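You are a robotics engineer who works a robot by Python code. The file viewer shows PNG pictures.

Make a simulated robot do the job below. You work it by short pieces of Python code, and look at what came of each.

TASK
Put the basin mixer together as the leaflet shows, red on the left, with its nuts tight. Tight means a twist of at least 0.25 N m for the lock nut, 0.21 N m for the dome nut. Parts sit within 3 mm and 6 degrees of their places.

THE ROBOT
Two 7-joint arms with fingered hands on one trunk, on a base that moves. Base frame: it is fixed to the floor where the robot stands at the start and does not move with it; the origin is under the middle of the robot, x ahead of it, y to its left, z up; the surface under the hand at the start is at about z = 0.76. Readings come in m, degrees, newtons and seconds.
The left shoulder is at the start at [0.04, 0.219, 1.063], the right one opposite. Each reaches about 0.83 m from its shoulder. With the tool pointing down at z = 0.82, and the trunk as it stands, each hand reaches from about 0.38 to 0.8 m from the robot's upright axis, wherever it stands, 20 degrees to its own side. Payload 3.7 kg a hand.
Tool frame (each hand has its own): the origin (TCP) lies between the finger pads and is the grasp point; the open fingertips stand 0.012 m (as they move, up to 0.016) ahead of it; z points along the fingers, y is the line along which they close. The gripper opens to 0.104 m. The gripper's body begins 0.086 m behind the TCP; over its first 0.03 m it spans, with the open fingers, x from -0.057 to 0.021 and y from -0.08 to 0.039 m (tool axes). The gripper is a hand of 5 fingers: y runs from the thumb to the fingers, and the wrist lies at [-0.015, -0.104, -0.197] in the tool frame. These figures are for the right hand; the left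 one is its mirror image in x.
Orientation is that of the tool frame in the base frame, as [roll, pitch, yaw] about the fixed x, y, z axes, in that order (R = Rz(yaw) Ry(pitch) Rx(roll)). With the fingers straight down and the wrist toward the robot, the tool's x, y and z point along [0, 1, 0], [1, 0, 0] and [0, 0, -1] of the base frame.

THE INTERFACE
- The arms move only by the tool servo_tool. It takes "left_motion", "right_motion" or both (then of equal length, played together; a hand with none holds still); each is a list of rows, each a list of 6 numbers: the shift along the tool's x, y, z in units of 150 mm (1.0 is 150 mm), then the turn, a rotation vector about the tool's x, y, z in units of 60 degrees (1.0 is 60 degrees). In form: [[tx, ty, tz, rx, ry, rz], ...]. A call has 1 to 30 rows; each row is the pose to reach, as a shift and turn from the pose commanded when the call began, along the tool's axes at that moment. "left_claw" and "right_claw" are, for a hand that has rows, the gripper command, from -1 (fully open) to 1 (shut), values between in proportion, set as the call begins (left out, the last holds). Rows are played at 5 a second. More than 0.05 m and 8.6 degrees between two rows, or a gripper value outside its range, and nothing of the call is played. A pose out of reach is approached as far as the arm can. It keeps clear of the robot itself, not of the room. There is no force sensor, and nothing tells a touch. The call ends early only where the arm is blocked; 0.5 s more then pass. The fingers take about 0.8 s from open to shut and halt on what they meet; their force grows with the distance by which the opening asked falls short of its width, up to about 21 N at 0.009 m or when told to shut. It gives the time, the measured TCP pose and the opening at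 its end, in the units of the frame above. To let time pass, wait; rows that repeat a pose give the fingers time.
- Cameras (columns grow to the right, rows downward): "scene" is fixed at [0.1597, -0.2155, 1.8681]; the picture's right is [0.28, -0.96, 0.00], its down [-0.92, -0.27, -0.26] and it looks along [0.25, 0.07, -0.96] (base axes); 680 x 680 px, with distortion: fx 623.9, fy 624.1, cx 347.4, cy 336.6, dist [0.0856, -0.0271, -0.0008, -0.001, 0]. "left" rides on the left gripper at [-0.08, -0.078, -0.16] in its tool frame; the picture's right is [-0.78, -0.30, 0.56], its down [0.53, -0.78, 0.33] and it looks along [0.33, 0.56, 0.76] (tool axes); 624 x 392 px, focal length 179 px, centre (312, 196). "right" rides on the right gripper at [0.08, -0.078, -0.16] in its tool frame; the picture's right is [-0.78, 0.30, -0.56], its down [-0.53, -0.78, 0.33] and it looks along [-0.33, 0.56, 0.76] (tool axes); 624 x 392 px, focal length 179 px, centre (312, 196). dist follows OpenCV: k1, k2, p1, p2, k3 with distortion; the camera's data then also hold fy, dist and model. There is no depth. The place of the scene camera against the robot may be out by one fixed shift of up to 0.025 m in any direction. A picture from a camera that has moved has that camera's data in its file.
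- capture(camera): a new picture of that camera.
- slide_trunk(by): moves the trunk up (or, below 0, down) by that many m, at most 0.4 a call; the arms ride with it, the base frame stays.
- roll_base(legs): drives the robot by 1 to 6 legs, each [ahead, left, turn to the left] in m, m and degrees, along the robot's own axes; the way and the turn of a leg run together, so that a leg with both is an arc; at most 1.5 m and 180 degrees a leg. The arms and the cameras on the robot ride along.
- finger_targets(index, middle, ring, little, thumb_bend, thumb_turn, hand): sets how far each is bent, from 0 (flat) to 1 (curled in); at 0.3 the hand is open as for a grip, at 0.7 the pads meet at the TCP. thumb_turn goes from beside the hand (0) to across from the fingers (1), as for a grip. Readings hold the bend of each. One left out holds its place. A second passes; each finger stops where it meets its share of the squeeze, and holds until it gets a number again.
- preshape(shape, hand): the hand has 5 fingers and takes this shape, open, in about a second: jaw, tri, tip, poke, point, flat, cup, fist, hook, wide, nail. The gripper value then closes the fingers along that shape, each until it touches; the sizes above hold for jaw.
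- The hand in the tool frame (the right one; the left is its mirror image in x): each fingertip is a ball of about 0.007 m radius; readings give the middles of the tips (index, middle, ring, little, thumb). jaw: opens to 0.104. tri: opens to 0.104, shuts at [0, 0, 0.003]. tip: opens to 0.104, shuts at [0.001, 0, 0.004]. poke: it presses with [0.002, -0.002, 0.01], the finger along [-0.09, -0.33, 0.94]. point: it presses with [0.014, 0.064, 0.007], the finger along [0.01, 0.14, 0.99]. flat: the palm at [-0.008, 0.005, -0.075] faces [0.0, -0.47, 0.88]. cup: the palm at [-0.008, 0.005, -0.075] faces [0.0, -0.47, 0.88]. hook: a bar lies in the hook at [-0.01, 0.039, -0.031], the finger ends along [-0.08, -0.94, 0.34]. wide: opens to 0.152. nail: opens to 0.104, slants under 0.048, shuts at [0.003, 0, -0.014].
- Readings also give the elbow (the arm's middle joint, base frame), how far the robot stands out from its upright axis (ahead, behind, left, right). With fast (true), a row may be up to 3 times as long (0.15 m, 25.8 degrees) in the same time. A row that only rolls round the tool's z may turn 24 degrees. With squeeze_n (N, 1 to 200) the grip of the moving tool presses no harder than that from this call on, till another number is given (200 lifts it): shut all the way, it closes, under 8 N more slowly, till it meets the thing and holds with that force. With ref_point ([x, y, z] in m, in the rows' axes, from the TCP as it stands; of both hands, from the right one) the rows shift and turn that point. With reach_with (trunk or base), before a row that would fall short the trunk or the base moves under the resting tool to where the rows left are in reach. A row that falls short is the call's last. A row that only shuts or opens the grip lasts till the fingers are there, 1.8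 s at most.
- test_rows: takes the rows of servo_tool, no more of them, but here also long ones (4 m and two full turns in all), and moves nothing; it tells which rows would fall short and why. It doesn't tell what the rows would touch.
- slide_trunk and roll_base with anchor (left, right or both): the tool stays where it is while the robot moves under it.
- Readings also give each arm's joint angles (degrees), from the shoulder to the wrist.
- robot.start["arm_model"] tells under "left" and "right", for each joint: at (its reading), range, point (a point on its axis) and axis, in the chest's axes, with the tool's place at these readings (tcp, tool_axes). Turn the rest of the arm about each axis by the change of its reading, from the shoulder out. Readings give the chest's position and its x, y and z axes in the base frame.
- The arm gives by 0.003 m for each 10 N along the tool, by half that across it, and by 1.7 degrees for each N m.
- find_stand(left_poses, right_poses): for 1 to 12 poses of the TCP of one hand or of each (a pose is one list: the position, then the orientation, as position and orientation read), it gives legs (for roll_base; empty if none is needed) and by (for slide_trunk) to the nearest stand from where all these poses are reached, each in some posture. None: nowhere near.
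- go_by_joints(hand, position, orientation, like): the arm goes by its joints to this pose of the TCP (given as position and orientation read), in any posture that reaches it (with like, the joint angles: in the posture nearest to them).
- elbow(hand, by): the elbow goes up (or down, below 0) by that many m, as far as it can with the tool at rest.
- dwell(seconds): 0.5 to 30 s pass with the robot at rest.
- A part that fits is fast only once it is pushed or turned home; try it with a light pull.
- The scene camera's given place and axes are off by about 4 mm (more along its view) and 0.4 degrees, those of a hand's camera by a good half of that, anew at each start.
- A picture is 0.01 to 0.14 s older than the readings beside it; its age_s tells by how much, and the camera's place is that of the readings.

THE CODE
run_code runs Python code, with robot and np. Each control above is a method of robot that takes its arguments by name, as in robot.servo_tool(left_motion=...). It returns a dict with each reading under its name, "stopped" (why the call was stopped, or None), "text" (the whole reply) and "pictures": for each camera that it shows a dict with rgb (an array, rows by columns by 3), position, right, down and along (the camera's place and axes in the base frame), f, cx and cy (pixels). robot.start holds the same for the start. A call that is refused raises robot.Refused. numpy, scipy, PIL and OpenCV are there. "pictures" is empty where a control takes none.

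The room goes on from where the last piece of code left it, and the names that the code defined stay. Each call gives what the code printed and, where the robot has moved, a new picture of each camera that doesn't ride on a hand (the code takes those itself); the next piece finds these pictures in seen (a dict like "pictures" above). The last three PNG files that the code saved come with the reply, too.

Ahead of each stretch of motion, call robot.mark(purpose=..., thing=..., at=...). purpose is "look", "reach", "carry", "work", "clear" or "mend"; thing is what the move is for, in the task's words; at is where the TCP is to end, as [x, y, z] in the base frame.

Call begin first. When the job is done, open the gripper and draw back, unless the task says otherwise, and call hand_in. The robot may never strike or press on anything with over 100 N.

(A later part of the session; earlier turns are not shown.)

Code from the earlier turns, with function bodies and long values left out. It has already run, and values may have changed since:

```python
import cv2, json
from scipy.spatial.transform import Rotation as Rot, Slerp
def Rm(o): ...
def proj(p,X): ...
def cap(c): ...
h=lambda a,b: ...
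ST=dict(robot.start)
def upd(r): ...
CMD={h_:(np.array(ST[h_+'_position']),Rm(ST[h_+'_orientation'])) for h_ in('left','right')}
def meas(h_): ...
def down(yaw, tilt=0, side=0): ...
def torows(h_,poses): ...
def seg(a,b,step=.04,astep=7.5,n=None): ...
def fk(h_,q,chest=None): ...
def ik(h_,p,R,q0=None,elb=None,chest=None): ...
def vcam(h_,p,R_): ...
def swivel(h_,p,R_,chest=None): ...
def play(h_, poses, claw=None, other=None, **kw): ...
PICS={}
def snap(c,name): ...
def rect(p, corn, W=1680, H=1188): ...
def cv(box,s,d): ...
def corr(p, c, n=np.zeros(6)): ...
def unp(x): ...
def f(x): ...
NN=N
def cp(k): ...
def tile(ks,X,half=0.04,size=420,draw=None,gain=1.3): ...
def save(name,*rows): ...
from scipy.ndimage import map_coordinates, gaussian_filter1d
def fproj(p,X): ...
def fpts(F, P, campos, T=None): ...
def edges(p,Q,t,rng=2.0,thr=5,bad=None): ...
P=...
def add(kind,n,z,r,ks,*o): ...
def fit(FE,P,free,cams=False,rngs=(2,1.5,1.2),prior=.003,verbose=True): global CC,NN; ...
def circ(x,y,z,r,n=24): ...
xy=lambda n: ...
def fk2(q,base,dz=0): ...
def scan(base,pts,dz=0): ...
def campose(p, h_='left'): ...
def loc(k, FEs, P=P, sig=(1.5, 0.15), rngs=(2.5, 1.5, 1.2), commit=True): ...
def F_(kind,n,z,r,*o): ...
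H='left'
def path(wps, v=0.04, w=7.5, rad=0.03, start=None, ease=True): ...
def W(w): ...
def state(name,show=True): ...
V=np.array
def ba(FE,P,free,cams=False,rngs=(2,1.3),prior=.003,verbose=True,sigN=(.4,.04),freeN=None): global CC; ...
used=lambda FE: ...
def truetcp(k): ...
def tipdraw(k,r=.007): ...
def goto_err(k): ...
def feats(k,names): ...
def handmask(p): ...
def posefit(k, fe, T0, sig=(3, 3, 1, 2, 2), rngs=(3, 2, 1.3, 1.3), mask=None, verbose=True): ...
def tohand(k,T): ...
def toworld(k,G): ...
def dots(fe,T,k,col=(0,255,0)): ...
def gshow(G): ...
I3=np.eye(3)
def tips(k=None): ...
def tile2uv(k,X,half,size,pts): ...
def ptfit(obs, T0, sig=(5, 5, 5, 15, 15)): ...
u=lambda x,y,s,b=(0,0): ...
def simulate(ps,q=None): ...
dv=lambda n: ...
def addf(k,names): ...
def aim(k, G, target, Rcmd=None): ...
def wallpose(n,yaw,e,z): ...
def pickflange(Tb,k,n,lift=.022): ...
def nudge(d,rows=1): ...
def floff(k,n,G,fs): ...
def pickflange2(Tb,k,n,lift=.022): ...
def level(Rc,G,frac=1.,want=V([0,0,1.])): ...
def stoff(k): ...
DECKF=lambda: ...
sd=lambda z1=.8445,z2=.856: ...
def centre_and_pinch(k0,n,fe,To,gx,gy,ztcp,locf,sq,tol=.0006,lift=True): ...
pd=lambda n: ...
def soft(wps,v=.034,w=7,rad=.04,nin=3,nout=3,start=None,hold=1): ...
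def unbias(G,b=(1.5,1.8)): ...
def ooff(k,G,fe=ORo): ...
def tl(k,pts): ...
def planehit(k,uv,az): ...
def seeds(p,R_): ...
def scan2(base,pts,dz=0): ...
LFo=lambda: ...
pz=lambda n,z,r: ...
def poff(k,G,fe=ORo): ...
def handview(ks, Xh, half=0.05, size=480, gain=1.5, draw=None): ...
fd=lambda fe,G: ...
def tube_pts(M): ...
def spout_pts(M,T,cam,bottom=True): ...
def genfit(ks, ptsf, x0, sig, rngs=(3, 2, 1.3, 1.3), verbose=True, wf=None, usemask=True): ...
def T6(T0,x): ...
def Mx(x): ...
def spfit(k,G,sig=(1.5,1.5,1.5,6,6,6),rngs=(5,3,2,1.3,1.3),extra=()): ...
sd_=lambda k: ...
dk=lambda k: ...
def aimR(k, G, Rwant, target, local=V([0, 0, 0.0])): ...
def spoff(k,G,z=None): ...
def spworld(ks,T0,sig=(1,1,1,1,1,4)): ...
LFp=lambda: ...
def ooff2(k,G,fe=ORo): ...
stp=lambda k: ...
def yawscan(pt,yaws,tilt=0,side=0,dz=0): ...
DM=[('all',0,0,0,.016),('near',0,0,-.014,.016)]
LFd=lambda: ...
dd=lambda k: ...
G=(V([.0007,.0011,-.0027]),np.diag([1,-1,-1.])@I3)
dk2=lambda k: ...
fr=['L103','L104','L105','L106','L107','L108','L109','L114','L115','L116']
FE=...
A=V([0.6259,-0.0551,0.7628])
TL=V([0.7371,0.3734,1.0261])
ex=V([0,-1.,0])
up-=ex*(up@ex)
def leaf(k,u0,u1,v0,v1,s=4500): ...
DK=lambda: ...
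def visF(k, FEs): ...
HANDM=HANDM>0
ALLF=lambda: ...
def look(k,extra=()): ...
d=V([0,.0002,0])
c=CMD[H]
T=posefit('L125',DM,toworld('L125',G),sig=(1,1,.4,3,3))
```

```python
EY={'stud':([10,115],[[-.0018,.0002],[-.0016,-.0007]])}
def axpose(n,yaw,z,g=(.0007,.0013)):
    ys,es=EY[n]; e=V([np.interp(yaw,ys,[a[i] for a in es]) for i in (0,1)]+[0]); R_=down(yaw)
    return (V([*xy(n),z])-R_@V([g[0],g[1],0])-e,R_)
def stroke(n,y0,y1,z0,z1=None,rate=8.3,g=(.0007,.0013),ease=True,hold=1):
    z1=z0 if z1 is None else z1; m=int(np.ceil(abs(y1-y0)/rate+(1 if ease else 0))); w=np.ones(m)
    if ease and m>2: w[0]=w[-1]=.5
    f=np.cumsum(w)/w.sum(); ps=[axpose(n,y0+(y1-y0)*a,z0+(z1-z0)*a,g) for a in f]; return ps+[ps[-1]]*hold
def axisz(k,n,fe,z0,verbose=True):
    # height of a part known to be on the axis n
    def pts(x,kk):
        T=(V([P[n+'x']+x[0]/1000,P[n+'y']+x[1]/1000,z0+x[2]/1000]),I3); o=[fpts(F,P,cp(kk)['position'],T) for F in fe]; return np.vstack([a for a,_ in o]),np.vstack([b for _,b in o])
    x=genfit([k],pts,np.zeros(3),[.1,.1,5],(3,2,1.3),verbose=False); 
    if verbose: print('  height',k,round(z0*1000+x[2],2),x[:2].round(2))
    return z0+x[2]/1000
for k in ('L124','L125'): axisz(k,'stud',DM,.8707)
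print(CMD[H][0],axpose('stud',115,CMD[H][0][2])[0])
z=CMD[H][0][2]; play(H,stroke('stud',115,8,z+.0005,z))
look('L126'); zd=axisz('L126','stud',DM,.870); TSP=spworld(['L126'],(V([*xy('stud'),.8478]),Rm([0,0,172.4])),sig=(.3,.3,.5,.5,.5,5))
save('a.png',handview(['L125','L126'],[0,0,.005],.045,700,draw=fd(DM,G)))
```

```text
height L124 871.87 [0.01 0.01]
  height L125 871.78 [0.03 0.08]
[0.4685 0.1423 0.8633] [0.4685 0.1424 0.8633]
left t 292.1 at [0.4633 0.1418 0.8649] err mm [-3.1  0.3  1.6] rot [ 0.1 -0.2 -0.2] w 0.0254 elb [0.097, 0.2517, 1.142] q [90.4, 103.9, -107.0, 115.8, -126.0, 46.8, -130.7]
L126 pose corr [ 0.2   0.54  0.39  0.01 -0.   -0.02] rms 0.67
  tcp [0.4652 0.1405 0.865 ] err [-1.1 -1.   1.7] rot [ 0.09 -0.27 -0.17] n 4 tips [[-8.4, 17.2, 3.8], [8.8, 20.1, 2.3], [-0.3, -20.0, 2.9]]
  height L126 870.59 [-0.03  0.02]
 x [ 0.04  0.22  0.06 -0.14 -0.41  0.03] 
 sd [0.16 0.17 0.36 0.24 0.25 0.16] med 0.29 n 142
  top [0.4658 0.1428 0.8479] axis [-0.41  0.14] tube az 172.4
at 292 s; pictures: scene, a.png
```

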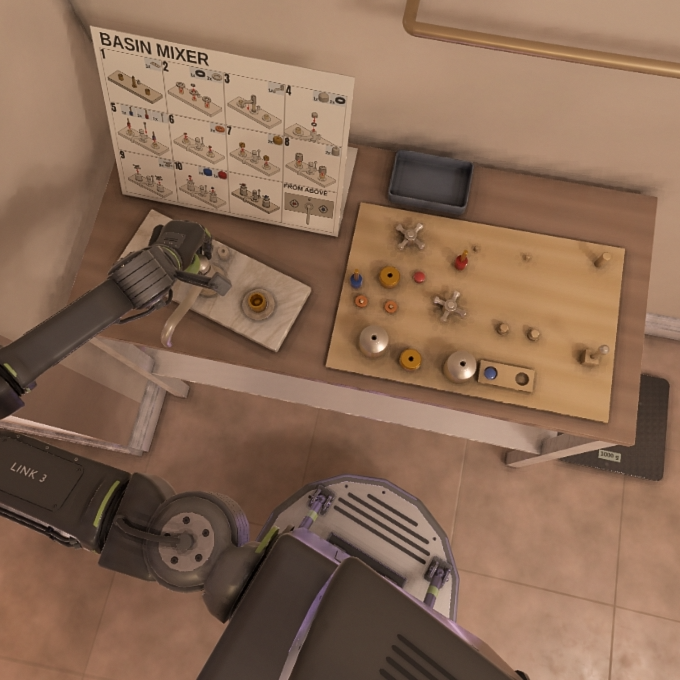

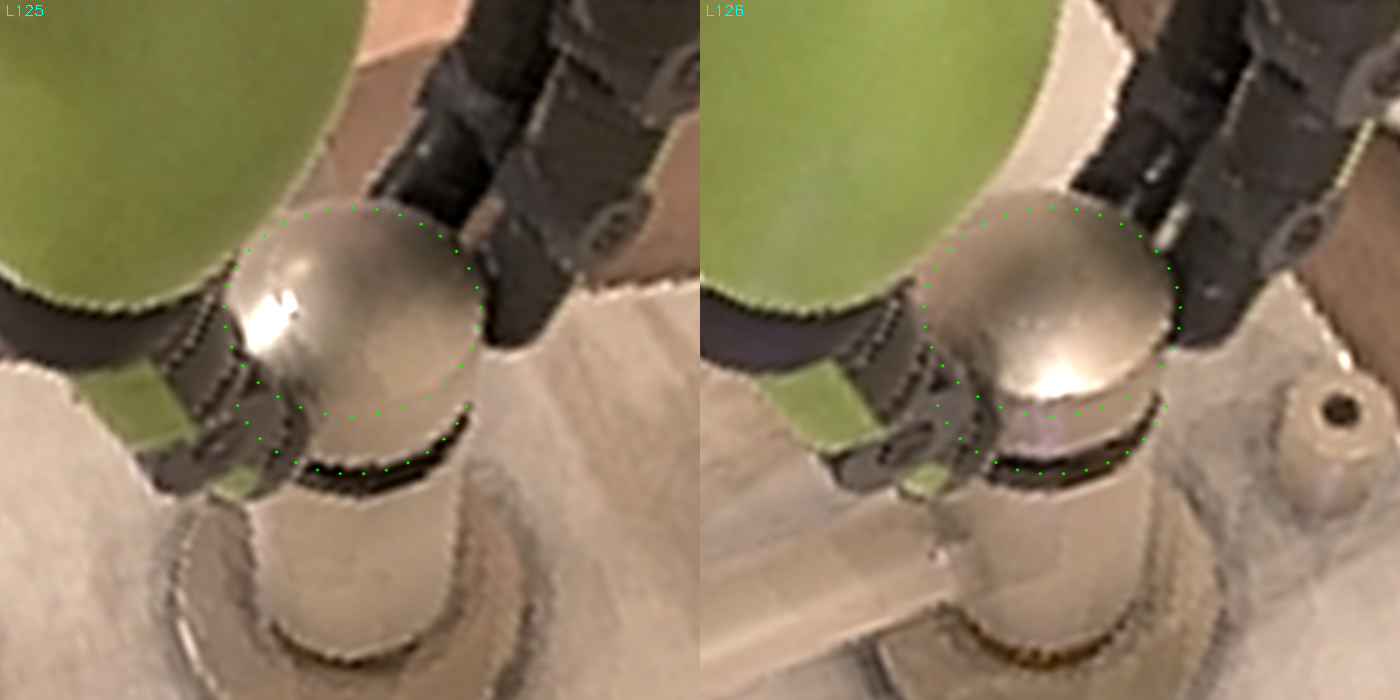

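```python
def yaw_of(R_): return np.degrees(np.arctan2(R_[1,1],R_[0,1]))
def windback(n,y1,z,g=(.0005,.001),w=.045,rate=17):
    c=CMD[H]; y0=yaw_of(c[1]); m=int(np.ceil((y1-6-y0)/rate+.5)); wt=np.ones(m); wt[0]=.5; f=np.cumsum(wt)/wt.sum()
    ps=[c]+[(c[0],down(y0+(y1-6-y0)*a)) for a in f]+[axpose(n,y1,z,g)]*2
    return play(H,ps,claw=W(w))
windback('stud',125,.8655)
look('L127'); zd=axisz('L127','stud',DM,zd); g=tohand('L127',(V([*xy('stud'),zd]),I3)); gshow(g)
save('a.png',handview(['L125','L127'],[0,0,.005],.045,700,draw=fd(DM,g)))
```

```text
left t 295.3 at [0.4655 0.1424 0.866 ] err mm [-2.8 -0.3  0.5] rot [-0.2 -0.   0.3] w 0.0466 elb [0.2662, 0.1906, 1.1395] q [86.2, 71.0, -100.9, 90.1, -104.5, 109.9, -21.8]
L127 pose corr [-0.83 -1.96  1.8  -0.    0.01 -0.  ] rms 0.78
  tcp [0.4666 0.1408 0.866 ] err [-1.7 -1.9  0.5] rot [-0.23  0.02  0.38] n 3 tips [[-8.3, 30.3, 4.3], [8.3, 29.6, 3.0], [1.1, -31.1, 2.6]]
  height L127 871.3 [0.03 0.13]
  in hand mm [-0.29  1.92 -5.34] axis [ 0.15 -0.18]
at 295 s; pictures: scene, a.png
```

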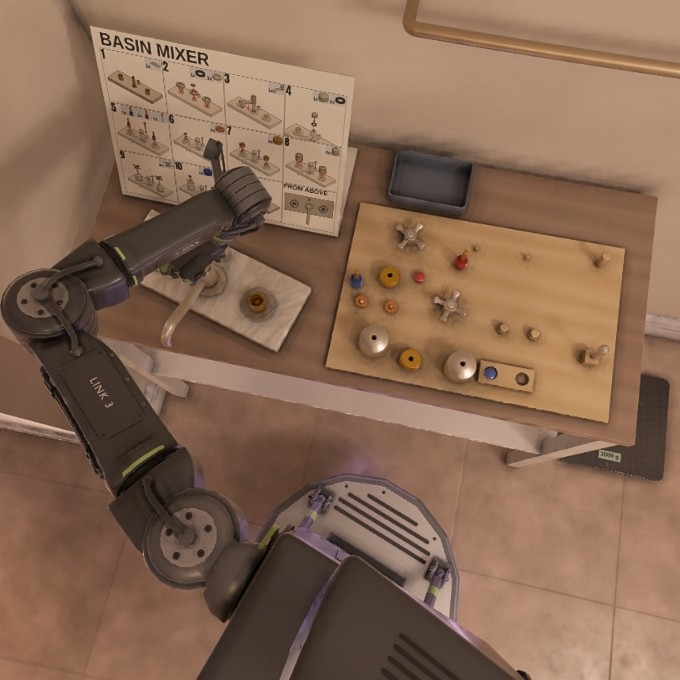

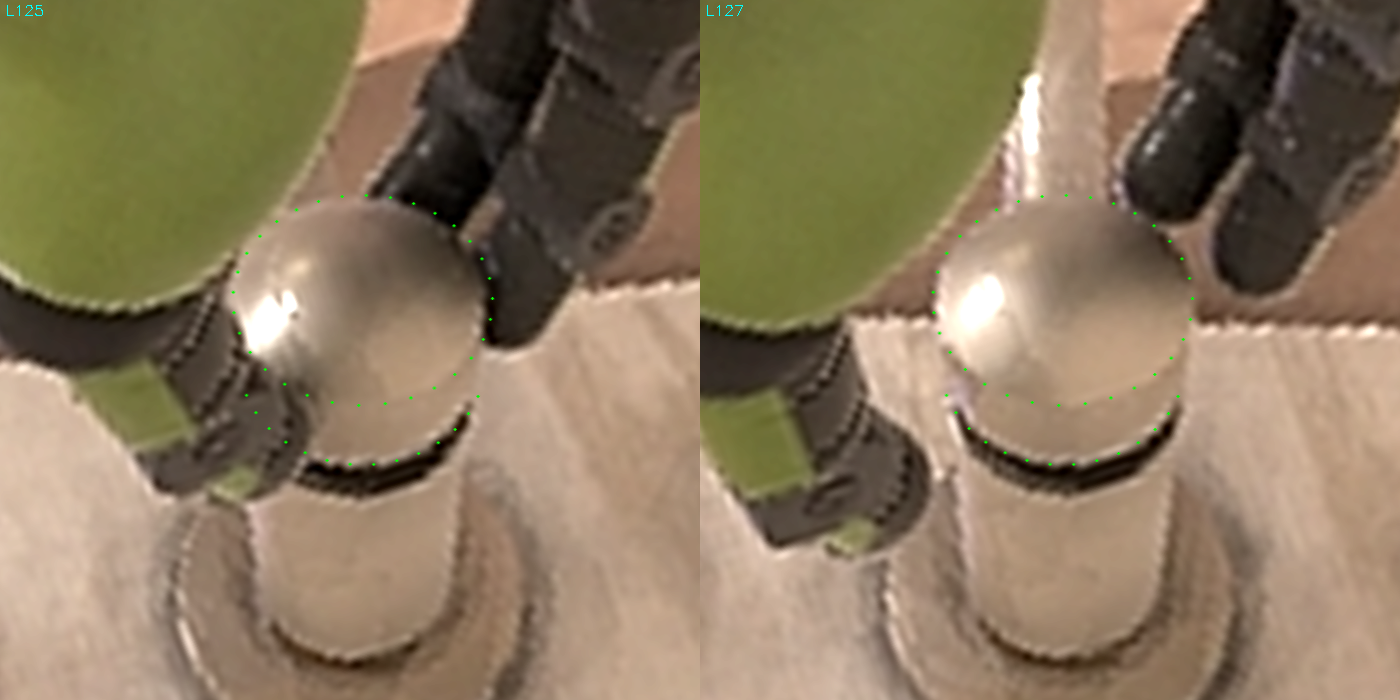

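```python
EY['stud']=([5,125],[[-.0014,-.0005],[-.0017,-.0015]])
NK=[128]
def nk(): NK[0]+=1; return 'L%d'%(NK[0]-1)
HS=[]
def cycle(n,fe,zd,y0,y1,dz,sq,back=True):
    z=zd+dz
    play(H,[CMD[H]]+stroke(n,y0,y1,z,z-.0007,g=(.0004,.0011)),claw=1,squeeze_n=sq)
    k1=nk(); look(k1); z1=axisz(k1,n,fe,zd)
    if not back: return z1,k1,None
    windback(n,y0,z-.0003); k2=nk(); look(k2); z2=axisz(k2,n,fe,z1); HS.append((k1,z1,k2,z2)); return z2,k1,k2
for i in range(2): zd,k1,k2=cycle('stud',DM,zd,125,3,-.0062,12)
TSP=spworld([k1],TSP,sig=(.3,.3,.5,.5,.5,5))
save('a.png',handview(['L126',HS[0][0],HS[1][0]],[0,0,.005],.04,500),handview(['L127',HS[0][2],HS[1][2]],[0,0,.005],.04,500))
```

```text
left t 300.3 at [0.4629 0.1435 0.8661] err mm [-3.2  0.9  1.7] rot [-0.2 -0.3  0. ] w 0.0263 elb [0.0883, 0.2497, 1.1418] q [87.8, 104.9, -104.3, 114.5, -120.3, 43.3, -139.5]
L128 pose corr [-0.59  1.4  -0.49  0.02  0.02  0.02] rms 0.68
  tcp [0.4635 0.1418 0.8643] err [-2.6 -0.8 -0.1] rot [-0.25 -0.41 -0.14] n 4 tips [[-7.9, 20.2, 2.9], [8.2, 22.3, 2.9], [-2.0, -17.9, 3.5]]
  height L128 870.19 [-0.02  0.03]
left t 303.9 at [0.4664 0.143  0.8668] err mm [-2.  -0.5  2. ] rot [-0.  -0.3  0.2] w 0.0453 elb [0.2669, 0.188, 1.1416] q [88.3, 71.0, -103.1, 90.5, -104.1, 109.6, -21.6]
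L129 pose corr [ 0.52 -1.39  0.5   0.   -0.    0.08] rms 0.67
  tcp [0.4669 0.1409 0.8658] err [-1.6 -2.6  1. ] rot [-0.16 -0.24  0.18] n 3 tips [[-8.6, 28.9, 4.0], [7.8, 28.8, 3.2], [0.3, -31.3, 3.0]]
  height L129 870.7 [0.03 0.14]
left t 308.9 at [0.4632 0.1435 0.8648] err mm [-2.9  0.9  1. ] rot [ 0.  -0.2  0.3] w 0.0246 elb [0.0933, 0.2503, 1.1408] q [87.7, 104.8, -104.0, 114.7, -120.8, 44.0, -138.8]
L130 pose corr [ 0.19  0.21  0.72  0.01  0.   -0.01] rms 0.59
  tcp [0.4636 0.1424 0.864 ] err [-2.5 -0.1  0.2] rot [ 0.01 -0.26  0.35] n 4 tips [[-8.4, 20.1, 3.9], [8.6, 21.2, 3.5], [1.0, -19.4, 2.8]]
  height L130 869.61 [-0.03  0.04]
left t 312.2 at [0.4665 0.1436 0.8636] err mm [-1.9  0.1 -0.6] rot [-0.1 -0.1  0.3] w 0.046 elb [0.2665, 0.1911, 1.1331] q [86.5, 71.2, -100.8, 90.3, -104.7, 110.3, -21.9]
L131 pose corr [ 0.54 -0.75  0.18  0.   -0.01  0.04] rms 0.46
  tcp [0.4668 0.142  0.864 ] err [-1.7 -1.5 -0.2] rot [-0.14 -0.18  0.3 ] n 3 tips [[-8.6, 29.6, 4.3], [9.0, 29.6, 3.8], [-0.3, -30.5, 2.8]]
  height L131 870.4 [0.02 0.11]
 x [-0.25  0.07 -0.32 -0.19 -0.13 -0.53] 
 sd [0.17 0.17 0.36 0.25 0.25 0.16] med 0.3 n 142
  top [0.4655 0.1428 0.8475] axis [-0.54  0.33] tube az 171.9
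at 312 s; pictures: scene, a.png
```

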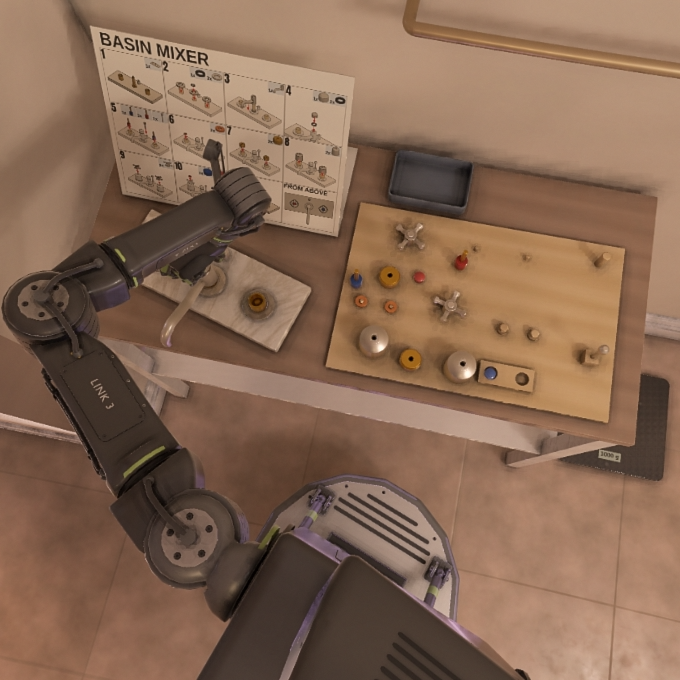

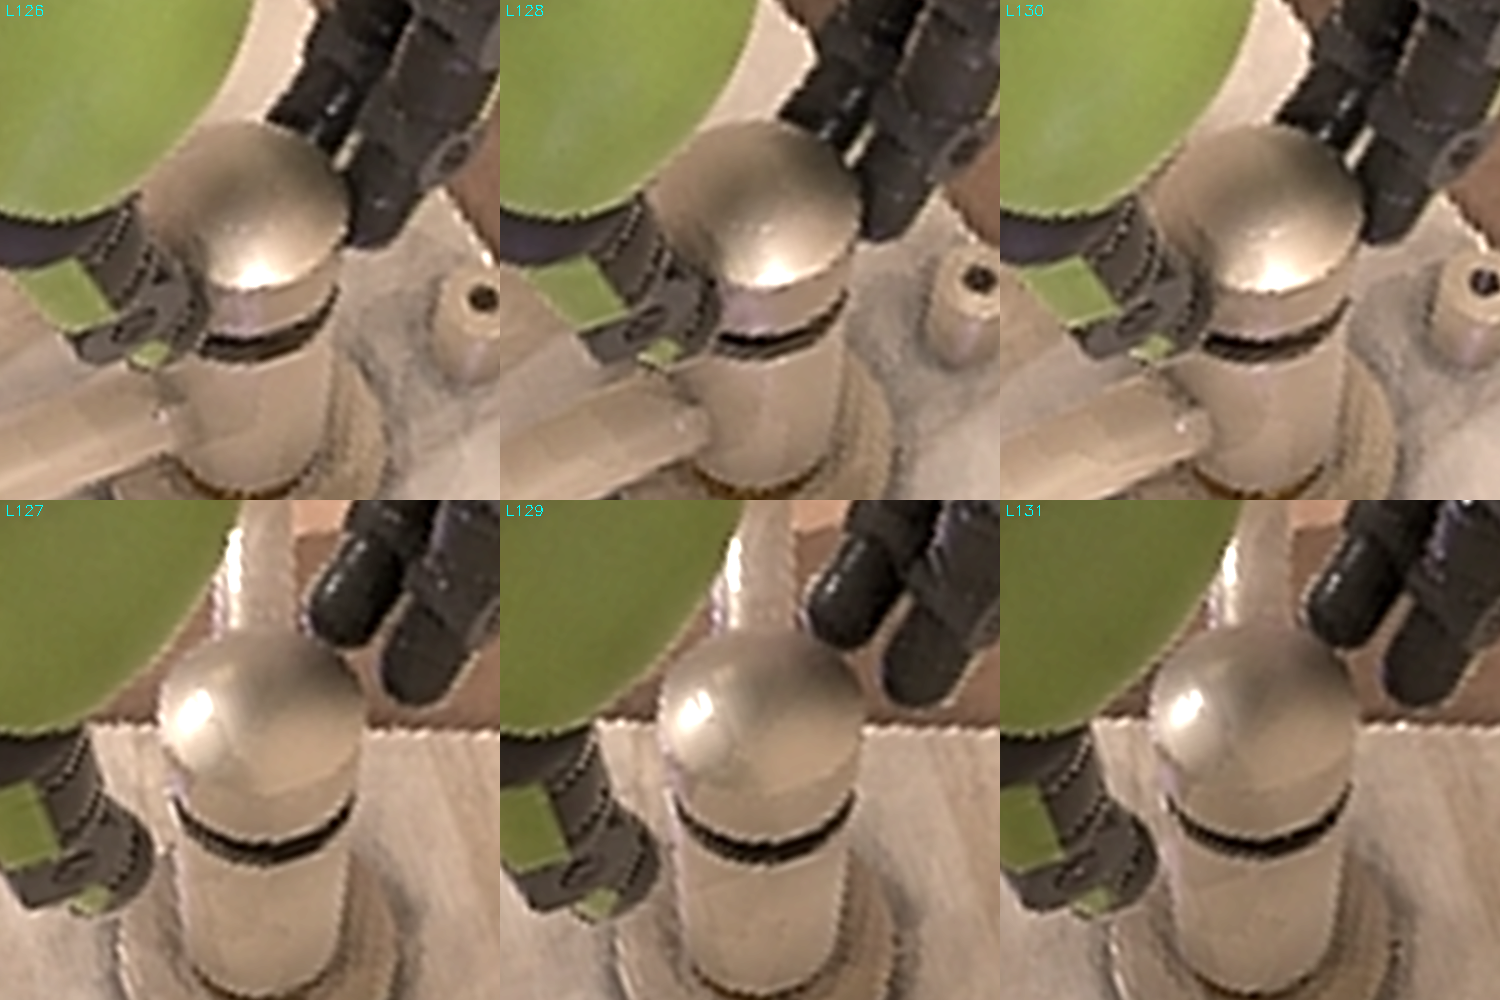

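```python
def band(k,n='stud',r=.016,z0=.842,z1=.866,half=.55):
    # brightness along the height, on the side of the cylinder that faces the camera
    p=cp(k); c=p['position']; a0=np.arctan2(c[1]-P[n+'y'],c[0]-P[n+'x'])+.15; a=a0+np.linspace(-half,half,41); zz=np.arange(z0,z1,.0001)
    Q=np.stack([P[n+'x']+r*np.cos(a)[None]+0*zz[:,None],P[n+'y']+r*np.sin(a)[None]+0*zz[:,None],zz[:,None]+0*a[None]],-1)
    uv=fproj(p,Q.reshape(-1,3)); g=map_coordinates(p['rgb'].astype(float).mean(2),[uv[:,1],uv[:,0]],order=1).reshape(len(zz),-1).mean(1)
    i=g.argmin(); lo=g[i]; hi1=g[:i].max(); hi2=g[i:].max()
    a_=np.interp(-(lo+hi1)/2,-g[g[:i].argmax():i+1],zz[g[:i].argmax():i+1]); j=i+g[i:].argmax(); b_=np.interp((lo+hi2)/2,g[i:j+1],zz[i:j+1])
    return round(a_*1000,2),round(b_*1000,2),round((b_-a_)*1000,2)
for k in ('L125','L127','L129','L131'): print(k,band(k))
for i in range(3):
    zd,k1,k2=cycle('stud',DM,zd,125,3,-.0062,12); print('BAND',k2,band(k2))
TSP=spworld([k1],TSP,sig=(.3,.3,.5,.5,.5,5))
save('a.png',handview([h[0] for h in HS[-3:]],[0,0,.005],.04,500),handview([h[2] for h in HS[-3:]],[0,0,.005],.04,500))
```

```text
L125 (np.float64(849.76), np.float64(857.18), np.float64(7.41))
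L127 (np.float64(849.88), np.float64(856.97), np.float64(7.09))
L129 (np.float64(849.61), np.float64(856.38), np.float64(6.78))
L131 (np.float64(850.12), np.float64(856.23), np.float64(6.11))
left t 317.0 at [0.4636 0.1426 0.8639] err mm [-2.5  0.   0.4] rot [-0.1 -0.  -0.3] w 0.024 elb [0.0915, 0.2546, 1.1391] q [84.6, 104.7, -100.7, 114.6, -119.1, 43.5, -139.8]
L132 pose corr [ 0.31  1.34 -0.49 -0.01  0.01  0.1 ] rms 0.72
  tcp [0.465  0.1414 0.8637] err [-1.1 -1.2  0.2] rot [-0.15 -0.09 -0.16] n 4 tips [[-8.6, 17.4, 4.0], [9.0, 19.0, 3.8], [1.3, -20.7, 4.2]]
  height L132 869.57 [-0.05  0.04]
left t 320.2 at [0.4661 0.1441 0.8644] err mm [-2.3  0.6  0.5] rot [-0.1  0.2  0.2] w 0.0453 elb [0.2653, 0.1946, 1.1267] q [82.5, 71.4, -95.1, 90.3, -106.2, 112.3, -22.7]
L133 pose corr [-1.26 -0.85  1.49 -0.01  0.01  0.  ] rms 0.64
  tcp [0.467  0.142  0.8639] err [-1.5 -1.5  0. ] rot [-0.1   0.1   0.14] n 3 tips [[-9.2, 30.2, 4.0], [7.7, 29.3, 3.8], [-0.1, -31.1, 2.9]]
  height L133 869.92 [0.02 0.11]
BAND L133 (np.float64(849.8), np.float64(855.75), np.float64(5.95))
left t 325.3 at [0.4641 0.1439 0.864 ] err mm [-2.   1.3  1. ] rot [ 0.  -0.1  0. ] w 0.0243 elb [0.0975, 0.2544, 1.1528] q [74.5, 104.3, -93.1, 114.7, -120.0, 41.1, -136.9]
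L134 pose corr [-0.82 -0.26 -0.22 -0.01  0.02 -0.03] rms 0.6
  tcp [0.4648 0.1414 0.8633] err [-1.3 -1.1  0.3] rot [ 0.04 -0.2   0.02] n 4 tips [[-9.5, 17.1, 4.4], [8.7, 20.3, 3.8], [0.2, -19.6, 1.3]]
  height L134 869.26 [-0.06  0.05]
left t 328.8 at [0.4647 0.1441 0.8648] err mm [-3.7  0.6  1.4] rot [ 0.  -0.2 -0.2] w 0.0453 elb [0.2637, 0.1886, 1.1266] q [80.2, 71.4, -92.9, 90.4, -107.1, 112.2, -22.8]
L135 pose corr [ 0.29 -2.37 -0.75 -0.   -0.01  0.03] rms 0.75
  tcp [0.4667 0.1416 0.8646] err [-1.8 -1.9  1.2] rot [-0.03 -0.03 -0.11] n 3 tips [[-8.3, 31.0, 3.5], [8.5, 30.3, 4.5], [0.1, -30.3, 2.4]]
  height L135 869.78 [0.02 0.07]
BAND L135 (np.float64(850.03), np.float64(855.32), np.float64(5.29))
left t 333.6 at [0.4638 0.1441 0.8649] err mm [-2.3  1.5  2. ] rot [ 0.1 -0.3  0.1] w 0.0234 elb [0.0979, 0.2491, 1.1603] q [71.3, 104.1, -91.1, 114.6, -120.7, 39.9, -135.9]
L136 pose corr [ 0.91  0.48  1.06 -0.01 -0.01  0.01] rms 0.63
  tcp [0.4649 0.1423 0.8634] err [-1.2 -0.3  0.6] rot [ 0.17 -0.25 -0.03] n 4 tips [[-9.3, 17.4, 4.1], [10.0, 19.4, 3.8], [0.1, -19.4, 2.2]]
  height L136 868.82 [-0.03  0.02]
left t 336.8 at [0.4668 0.1446 0.865 ] err mm [-1.6  1.1  1.7] rot [-0.  -0.1  0.4] w 0.0456 elb [0.2597, 0.1927, 1.1133] q [74.2, 71.5, -84.4, 90.5, -109.1, 114.8, -23.3]
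L137 pose corr [ 0.33 -2.15  0.6  -0.01 -0.   -0.  ] rms 0.69
  tcp [0.4666 0.142  0.864 ] err [-1.8 -1.5  0.7] rot [-0.13 -0.21  0.34] n 3 tips [[-9.0, 30.1, 4.2], [8.9, 29.2, 2.5], [0.2, -30.9, 2.9]]
  height L137 869.38 [0.02 0.13]
BAND L137 (np.float64(849.93), np.float64(854.89), np.float64(4.96))
 x [-0.08  0.21  0.07 -0.21 -0.24 -0.11] 
 sd [0.17 0.17 0.36 0.25 0.25 0.16] med 0.25 n 140
  top [0.4655 0.143  0.8476] axis [-0.78  0.54] tube az 171.8
at 337 s; pictures: scene, a.png
```

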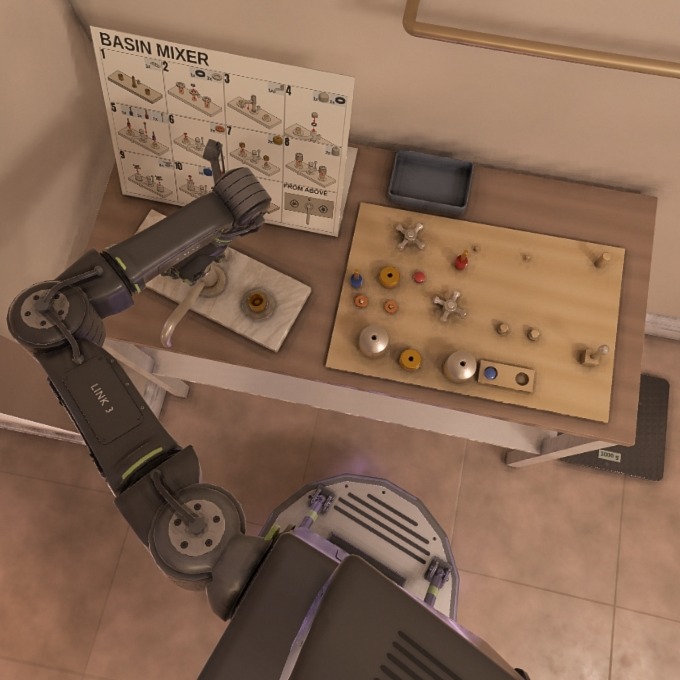

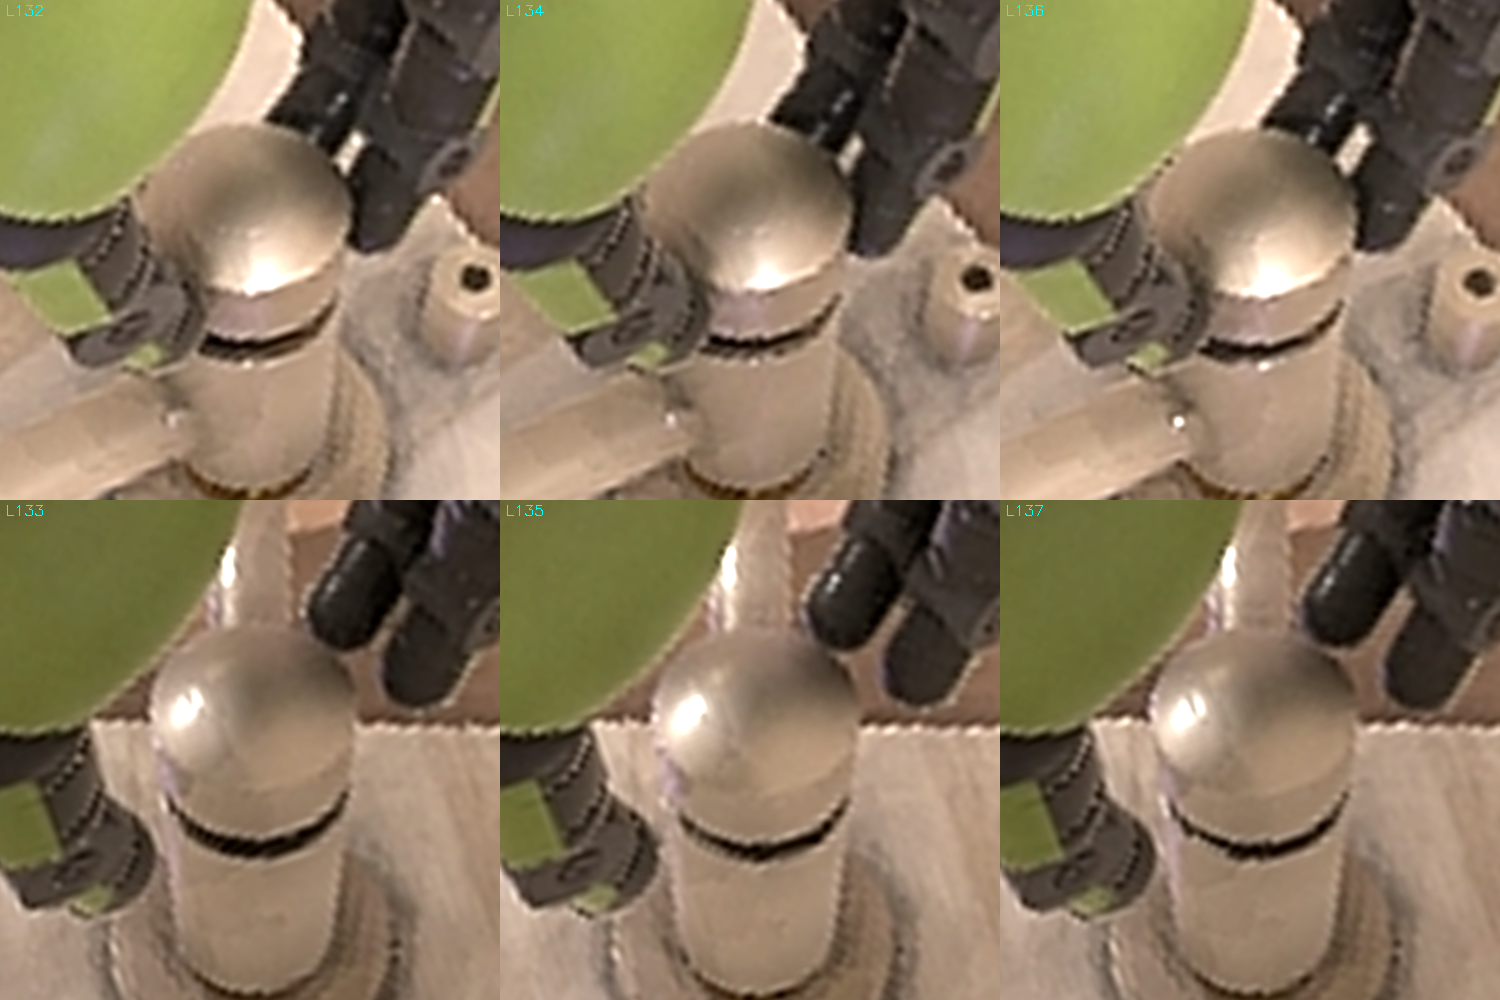

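```python
def cycle(n,fe,zd,y1,y0n,dz,sq,back=True):
    z=zd+dz; y0=yaw_of(CMD[H][1])
    play(H,[CMD[H]]+stroke(n,y0,y1,z,z-.0005,g=(.0004,.0011)),claw=1,squeeze_n=sq)
    k1=nk(); look(k1); z1=axisz(k1,n,fe,zd)
    if not back: return z1,k1,None
    windback(n,y0n,z-.0003); k2=nk(); look(k2); z2=axisz(k2,n,fe,z1); HS.append((k1,z1,k2,z2)); return z2,k1,k2
prev=854.89
for i in range(3):
    zd,k1,k2=cycle('stud',DM,zd,-2,120,-.0060,12); b=band(k2); print('BAND',k2,b)
    if prev-b[1]<.15: break
    prev=b[1]
TSP=spworld([k1],TSP,sig=(.3,.3,.5,.5,.5,5))
save('a.png',handview([h[0] for h in HS[-3:]],[0,0,.005],.04,500),handview([h[2] for h in HS[-3:]],[0,0,.005],.04,500))
```

```text
left t 341.8 at [0.4645 0.1426 0.8646] err mm [-1.5 -0.1  1.7] rot [-0.2 -0.2  0. ] w 0.0244 elb [0.0966, 0.2509, 1.1613] q [69.0, 104.6, -89.0, 112.9, -113.7, 36.6, -145.7]
L138 pose corr [ 0.22  0.29 -0.83  0.02  0.01 -0.02] rms 0.59
  tcp [0.4649 0.1417 0.8631] err [-1.1 -0.9  0.2] rot [-0.33 -0.03  0.03] n 3 tips [[-9.2, 18.0, 4.1], [8.6, 19.4, 4.1], [-0.3, -20.4, 3.4]]
  height L138 868.14 [-0.02  0.03]
left t 345.3 at [0.4645 0.1433 0.8622] err mm [-3.9 -0.1 -0.9] rot [-0.3  0.1  0.1] w 0.0457 elb [0.2594, 0.1935, 1.1157] q [75.8, 72.4, -86.8, 93.0, -110.8, 113.3, -26.8]
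L139 pose corr [-0.99 -2.07  1.23 -0.    0.01  0.01] rms 0.81
  tcp [0.4664 0.1412 0.8635] err [-2.  -2.2  0.4] rot [-0.19 -0.06  0.04] n 3 tips [[-9.0, 29.6, 3.7], [9.1, 29.6, 4.0], [-0.4, -29.6, 3.0]]
  height L139 868.92 [0.03 0.13]
BAND L139 (np.float64(849.95), np.float64(854.63), np.float64(4.68))
left t 349.8 at [0.465  0.1444 0.864 ] err mm [-1.   1.7  1.6] rot [-0.  -0.1  0.2] w 0.0223 elb [0.095, 0.2493, 1.1633] q [71.7, 104.3, -91.9, 112.8, -115.2, 37.0, -145.1]
L140 pose corr [ 1.23  0.2   0.01  0.01  0.   -0.02] rms 0.71
  tcp [0.4649 0.1426 0.8626] err [-1.1 -0.1  0.2] rot [-0.07 -0.12  0.22] n 3 tips [[-9.3, 16.1, 4.1], [8.0, 19.9, 4.1], [-0.2, -19.8, 2.8]]
  height L140 867.73 [-0.03  0.05]
left t 353.1 at [0.4659 0.1449 0.8628] err mm [-2.5  1.5  0.2] rot [-0.2  0.1  0.2] w 0.0441 elb [0.2568, 0.1953, 1.1137] q [74.0, 72.2, -85.1, 92.6, -111.3, 113.3, -27.0]
L141 pose corr [-0.05 -1.21  1.52 -0.01  0.01 -0.  ] rms 0.61
  tcp [0.4665 0.1418 0.8629] err [-1.8 -1.6  0.3] rot [-0.27  0.1   0.28] n 3 tips [[-9.1, 28.8, 4.3], [8.0, 29.6, 3.8], [0.6, -30.1, 2.9]]
  height L141 868.46 [0.02 0.08]
BAND L141 (np.float64(850.08), np.float64(854.1), np.float64(4.01))
left t 357.8 at [0.4637 0.1436 0.8625] err mm [-2.3  0.9  0.5] rot [ 0.2 -0.2 -0. ] w 0.022 elb [0.0971, 0.2491, 1.1626] q [65.9, 104.6, -86.4, 113.2, -114.4, 36.3, -144.8]
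L142 pose corr [-0.54 -0.21  0.7  -0.01  0.01 -0.08] rms 0.64
  tcp [0.4651 0.1421 0.8624] err [-0.9 -0.6  0.4] rot [ 0.14 -0.15 -0.  ] n 3 tips [[-9.3, 18.3, 4.1], [8.9, 19.2, 4.1], [1.3, -19.6, 2.8]]
  height L142 867.54 [-0.02  0.03]
left t 360.8 at [0.4659 0.143  0.8635] err mm [-2.5 -0.4  1.3] rot [-0.4  0.   0.2] w 0.0456 elb [0.2584, 0.1949, 1.1145] q [76.6, 72.5, -87.6, 92.9, -110.5, 113.1, -26.9]
L143 pose corr [ 0.36 -2.61  0.39 -0.   -0.    0.  ] rms 0.79
  tcp [0.4668 0.1417 0.8625] err [-1.6 -1.7  0.4] rot [-0.31  0.05  0.15] n 3 tips [[-9.0, 30.2, 3.1], [9.6, 29.8, 3.8], [-0.2, -31.1, 3.5]]
  height L143 867.84 [0.01 0.07]
BAND L143 (np.float64(849.8), np.float64(853.75), np.float64(3.94))
 x [ 0.01  0.24  0.34 -0.26 -0.08  0.25] 
 sd [0.19 0.17 0.36 0.25 0.27 0.16] med 0.32 n 135
  top [0.4655 0.1433 0.848 ] axis [-0.87  0.79] tube az 172.1
at 361 s; pictures: scene, a.png
```

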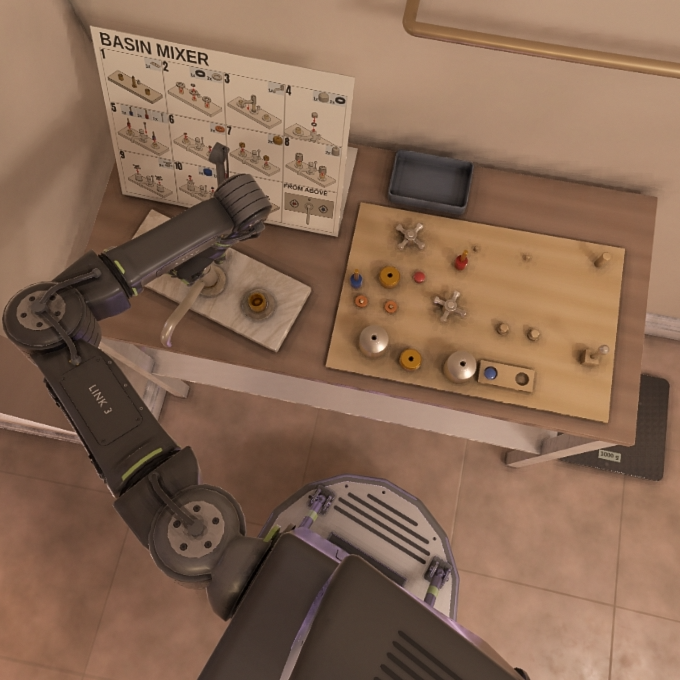

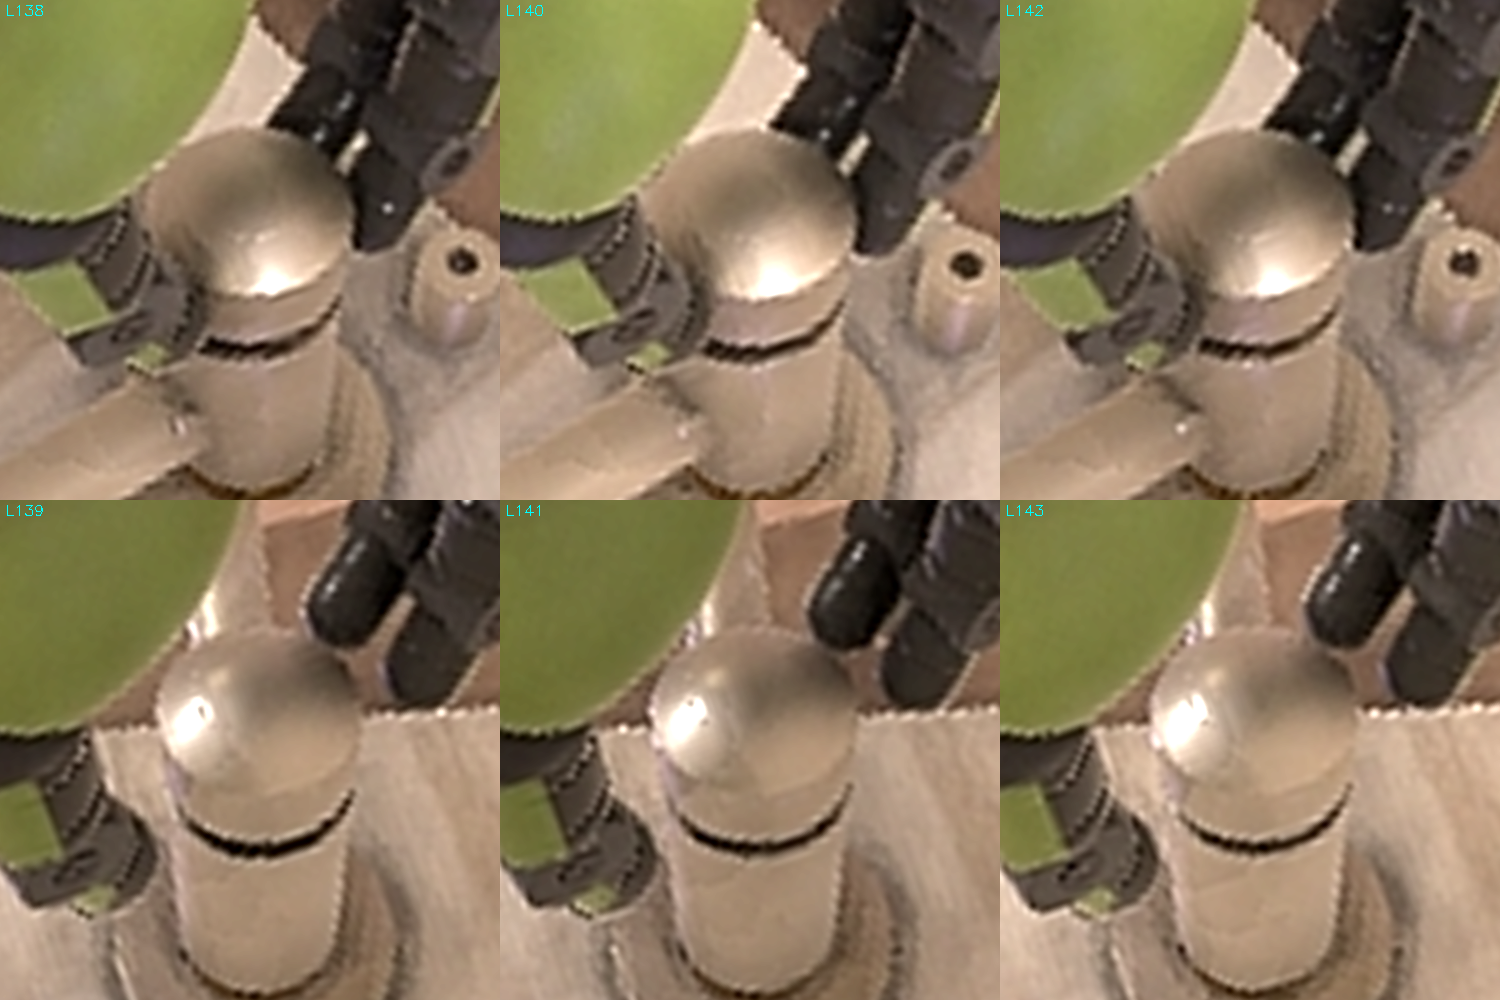

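```python
prev=853.75
for i in range(2):
    zd,k1,k2=cycle('stud',DM,zd,-2,120,-.0058,12); b=band(k2); print('BAND',k2,b)
    TSP=spworld([k1],TSP,sig=(.3,.3,.5,.5,.5,8))
    if prev-b[1]<.15 or np.degrees(np.arctan2(TSP[1][1,0],TSP[1][0,0]))%360<171: break
    prev=b[1]
save('a.png',handview([h[0] for h in HS[-3:]],[0,0,.005],.04,500),handview([h[2] for h in HS[-3:]],[0,0,.005],.04,500))
```

```text
left t 365.8 at [0.4624 0.1434 0.8625] err mm [-3.6  0.7  1. ] rot [-0.1 -0.1 -0.4] w 0.0246 elb [0.0992, 0.2499, 1.1611] q [69.1, 104.6, -89.2, 112.9, -113.7, 36.6, -146.2]
L144 pose corr [-0.28 -1.   -0.65  0.    0.01 -0.  ] rms 0.57
  tcp [0.4648 0.1421 0.8616] err [-1.3 -0.5  0.1] rot [-0.17 -0.01 -0.37] n 3 tips [[-9.7, 18.5, 4.0], [9.1, 18.7, 3.7], [-0.1, -20.3, 2.1]]
  height L144 867.08 [-0.03  0.06]
left t 369.1 at [0.466  0.1444 0.8616] err mm [-2.4  1.  -0.1] rot [-0.1 -0.1  0.1] w 0.0466 elb [0.2542, 0.1963, 1.114] q [73.1, 72.1, -84.6, 92.6, -111.8, 113.0, -26.8]
L145 pose corr [-0.26 -1.65 -0.01 -0.01  0.    0.01] rms 0.6
  tcp [0.4665 0.1421 0.8614] err [-1.8 -1.3 -0.3] rot [-0.04 -0.09  0.14] n 3 tips [[-8.2, 29.9, 4.1], [9.2, 29.6, 3.5], [0.4, -31.3, 3.5]]
  height L145 867.78 [0.03 0.12]
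BAND L145 (np.float64(849.63), np.float64(853.47), np.float64(3.84))
 x [-0.13  0.17  0.02 -0.41 -0.17  0.02] 
 sd [0.18 0.17 0.36 0.25 0.27 0.16] med 0.29 n 138
  top [0.4654 0.1434 0.848 ] axis [-1.04  1.2 ] tube az 172.1
left t 374.3 at [0.4632 0.1432 0.8605] err mm [-2.8  0.5 -1. ] rot [ 0.2 -0.4 -0. ] w 0.0233 elb [0.1015, 0.2518, 1.1686] q [67.6, 103.9, -89.9, 112.7, -117.0, 34.9, -143.0]
L146 pose corr [ 1.05 -0.46  0.28 -0.   -0.   -0.07] rms 0.7
  tcp [0.4648 0.1425 0.861 ] err [-1.2 -0.1 -0.5] rot [ 0.15 -0.27  0.1 ] n 3 tips [[-8.9, 18.0, 4.4], [8.8, 20.4, 4.4], [-1.4, -20.0, 3.5]]
  height L146 866.53 [-0.03  0.05]
left t 377.5 at [0.4653 0.1446 0.8619] err mm [-3.1  1.2  0.2] rot [-0.2 -0.   0.2] w 0.0457 elb [0.256, 0.1986, 1.115] q [71.7, 72.1, -83.1, 92.4, -112.1, 113.2, -27.0]
L147 pose corr [-0.88 -1.91 -0.67 -0.    0.    0.  ] rms 0.7
  tcp [0.466  0.1426 0.8621] err [-2.3 -0.7  0.5] rot [-0.23  0.06  0.25] n 3 tips [[-9.3, 29.7, 4.7], [9.2, 29.6, 4.8], [-0.9, -31.0, 2.6]]
  height L147 867.2 [0.01 0.08]
BAND L147 (np.float64(849.2), np.float64(853.2), np.float64(4.0))
 x [-0.16 -0.03 -0.35 -0.36  0.03 -3.74] 
 sd [0.18 0.16 0.36 0.25 0.25 0.16] med 0.34 n 144
  top [0.4652 0.1434 0.8476] axis [-0.92  1.63] tube az 168.3
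at 377 s; pictures: scene, a.png
```

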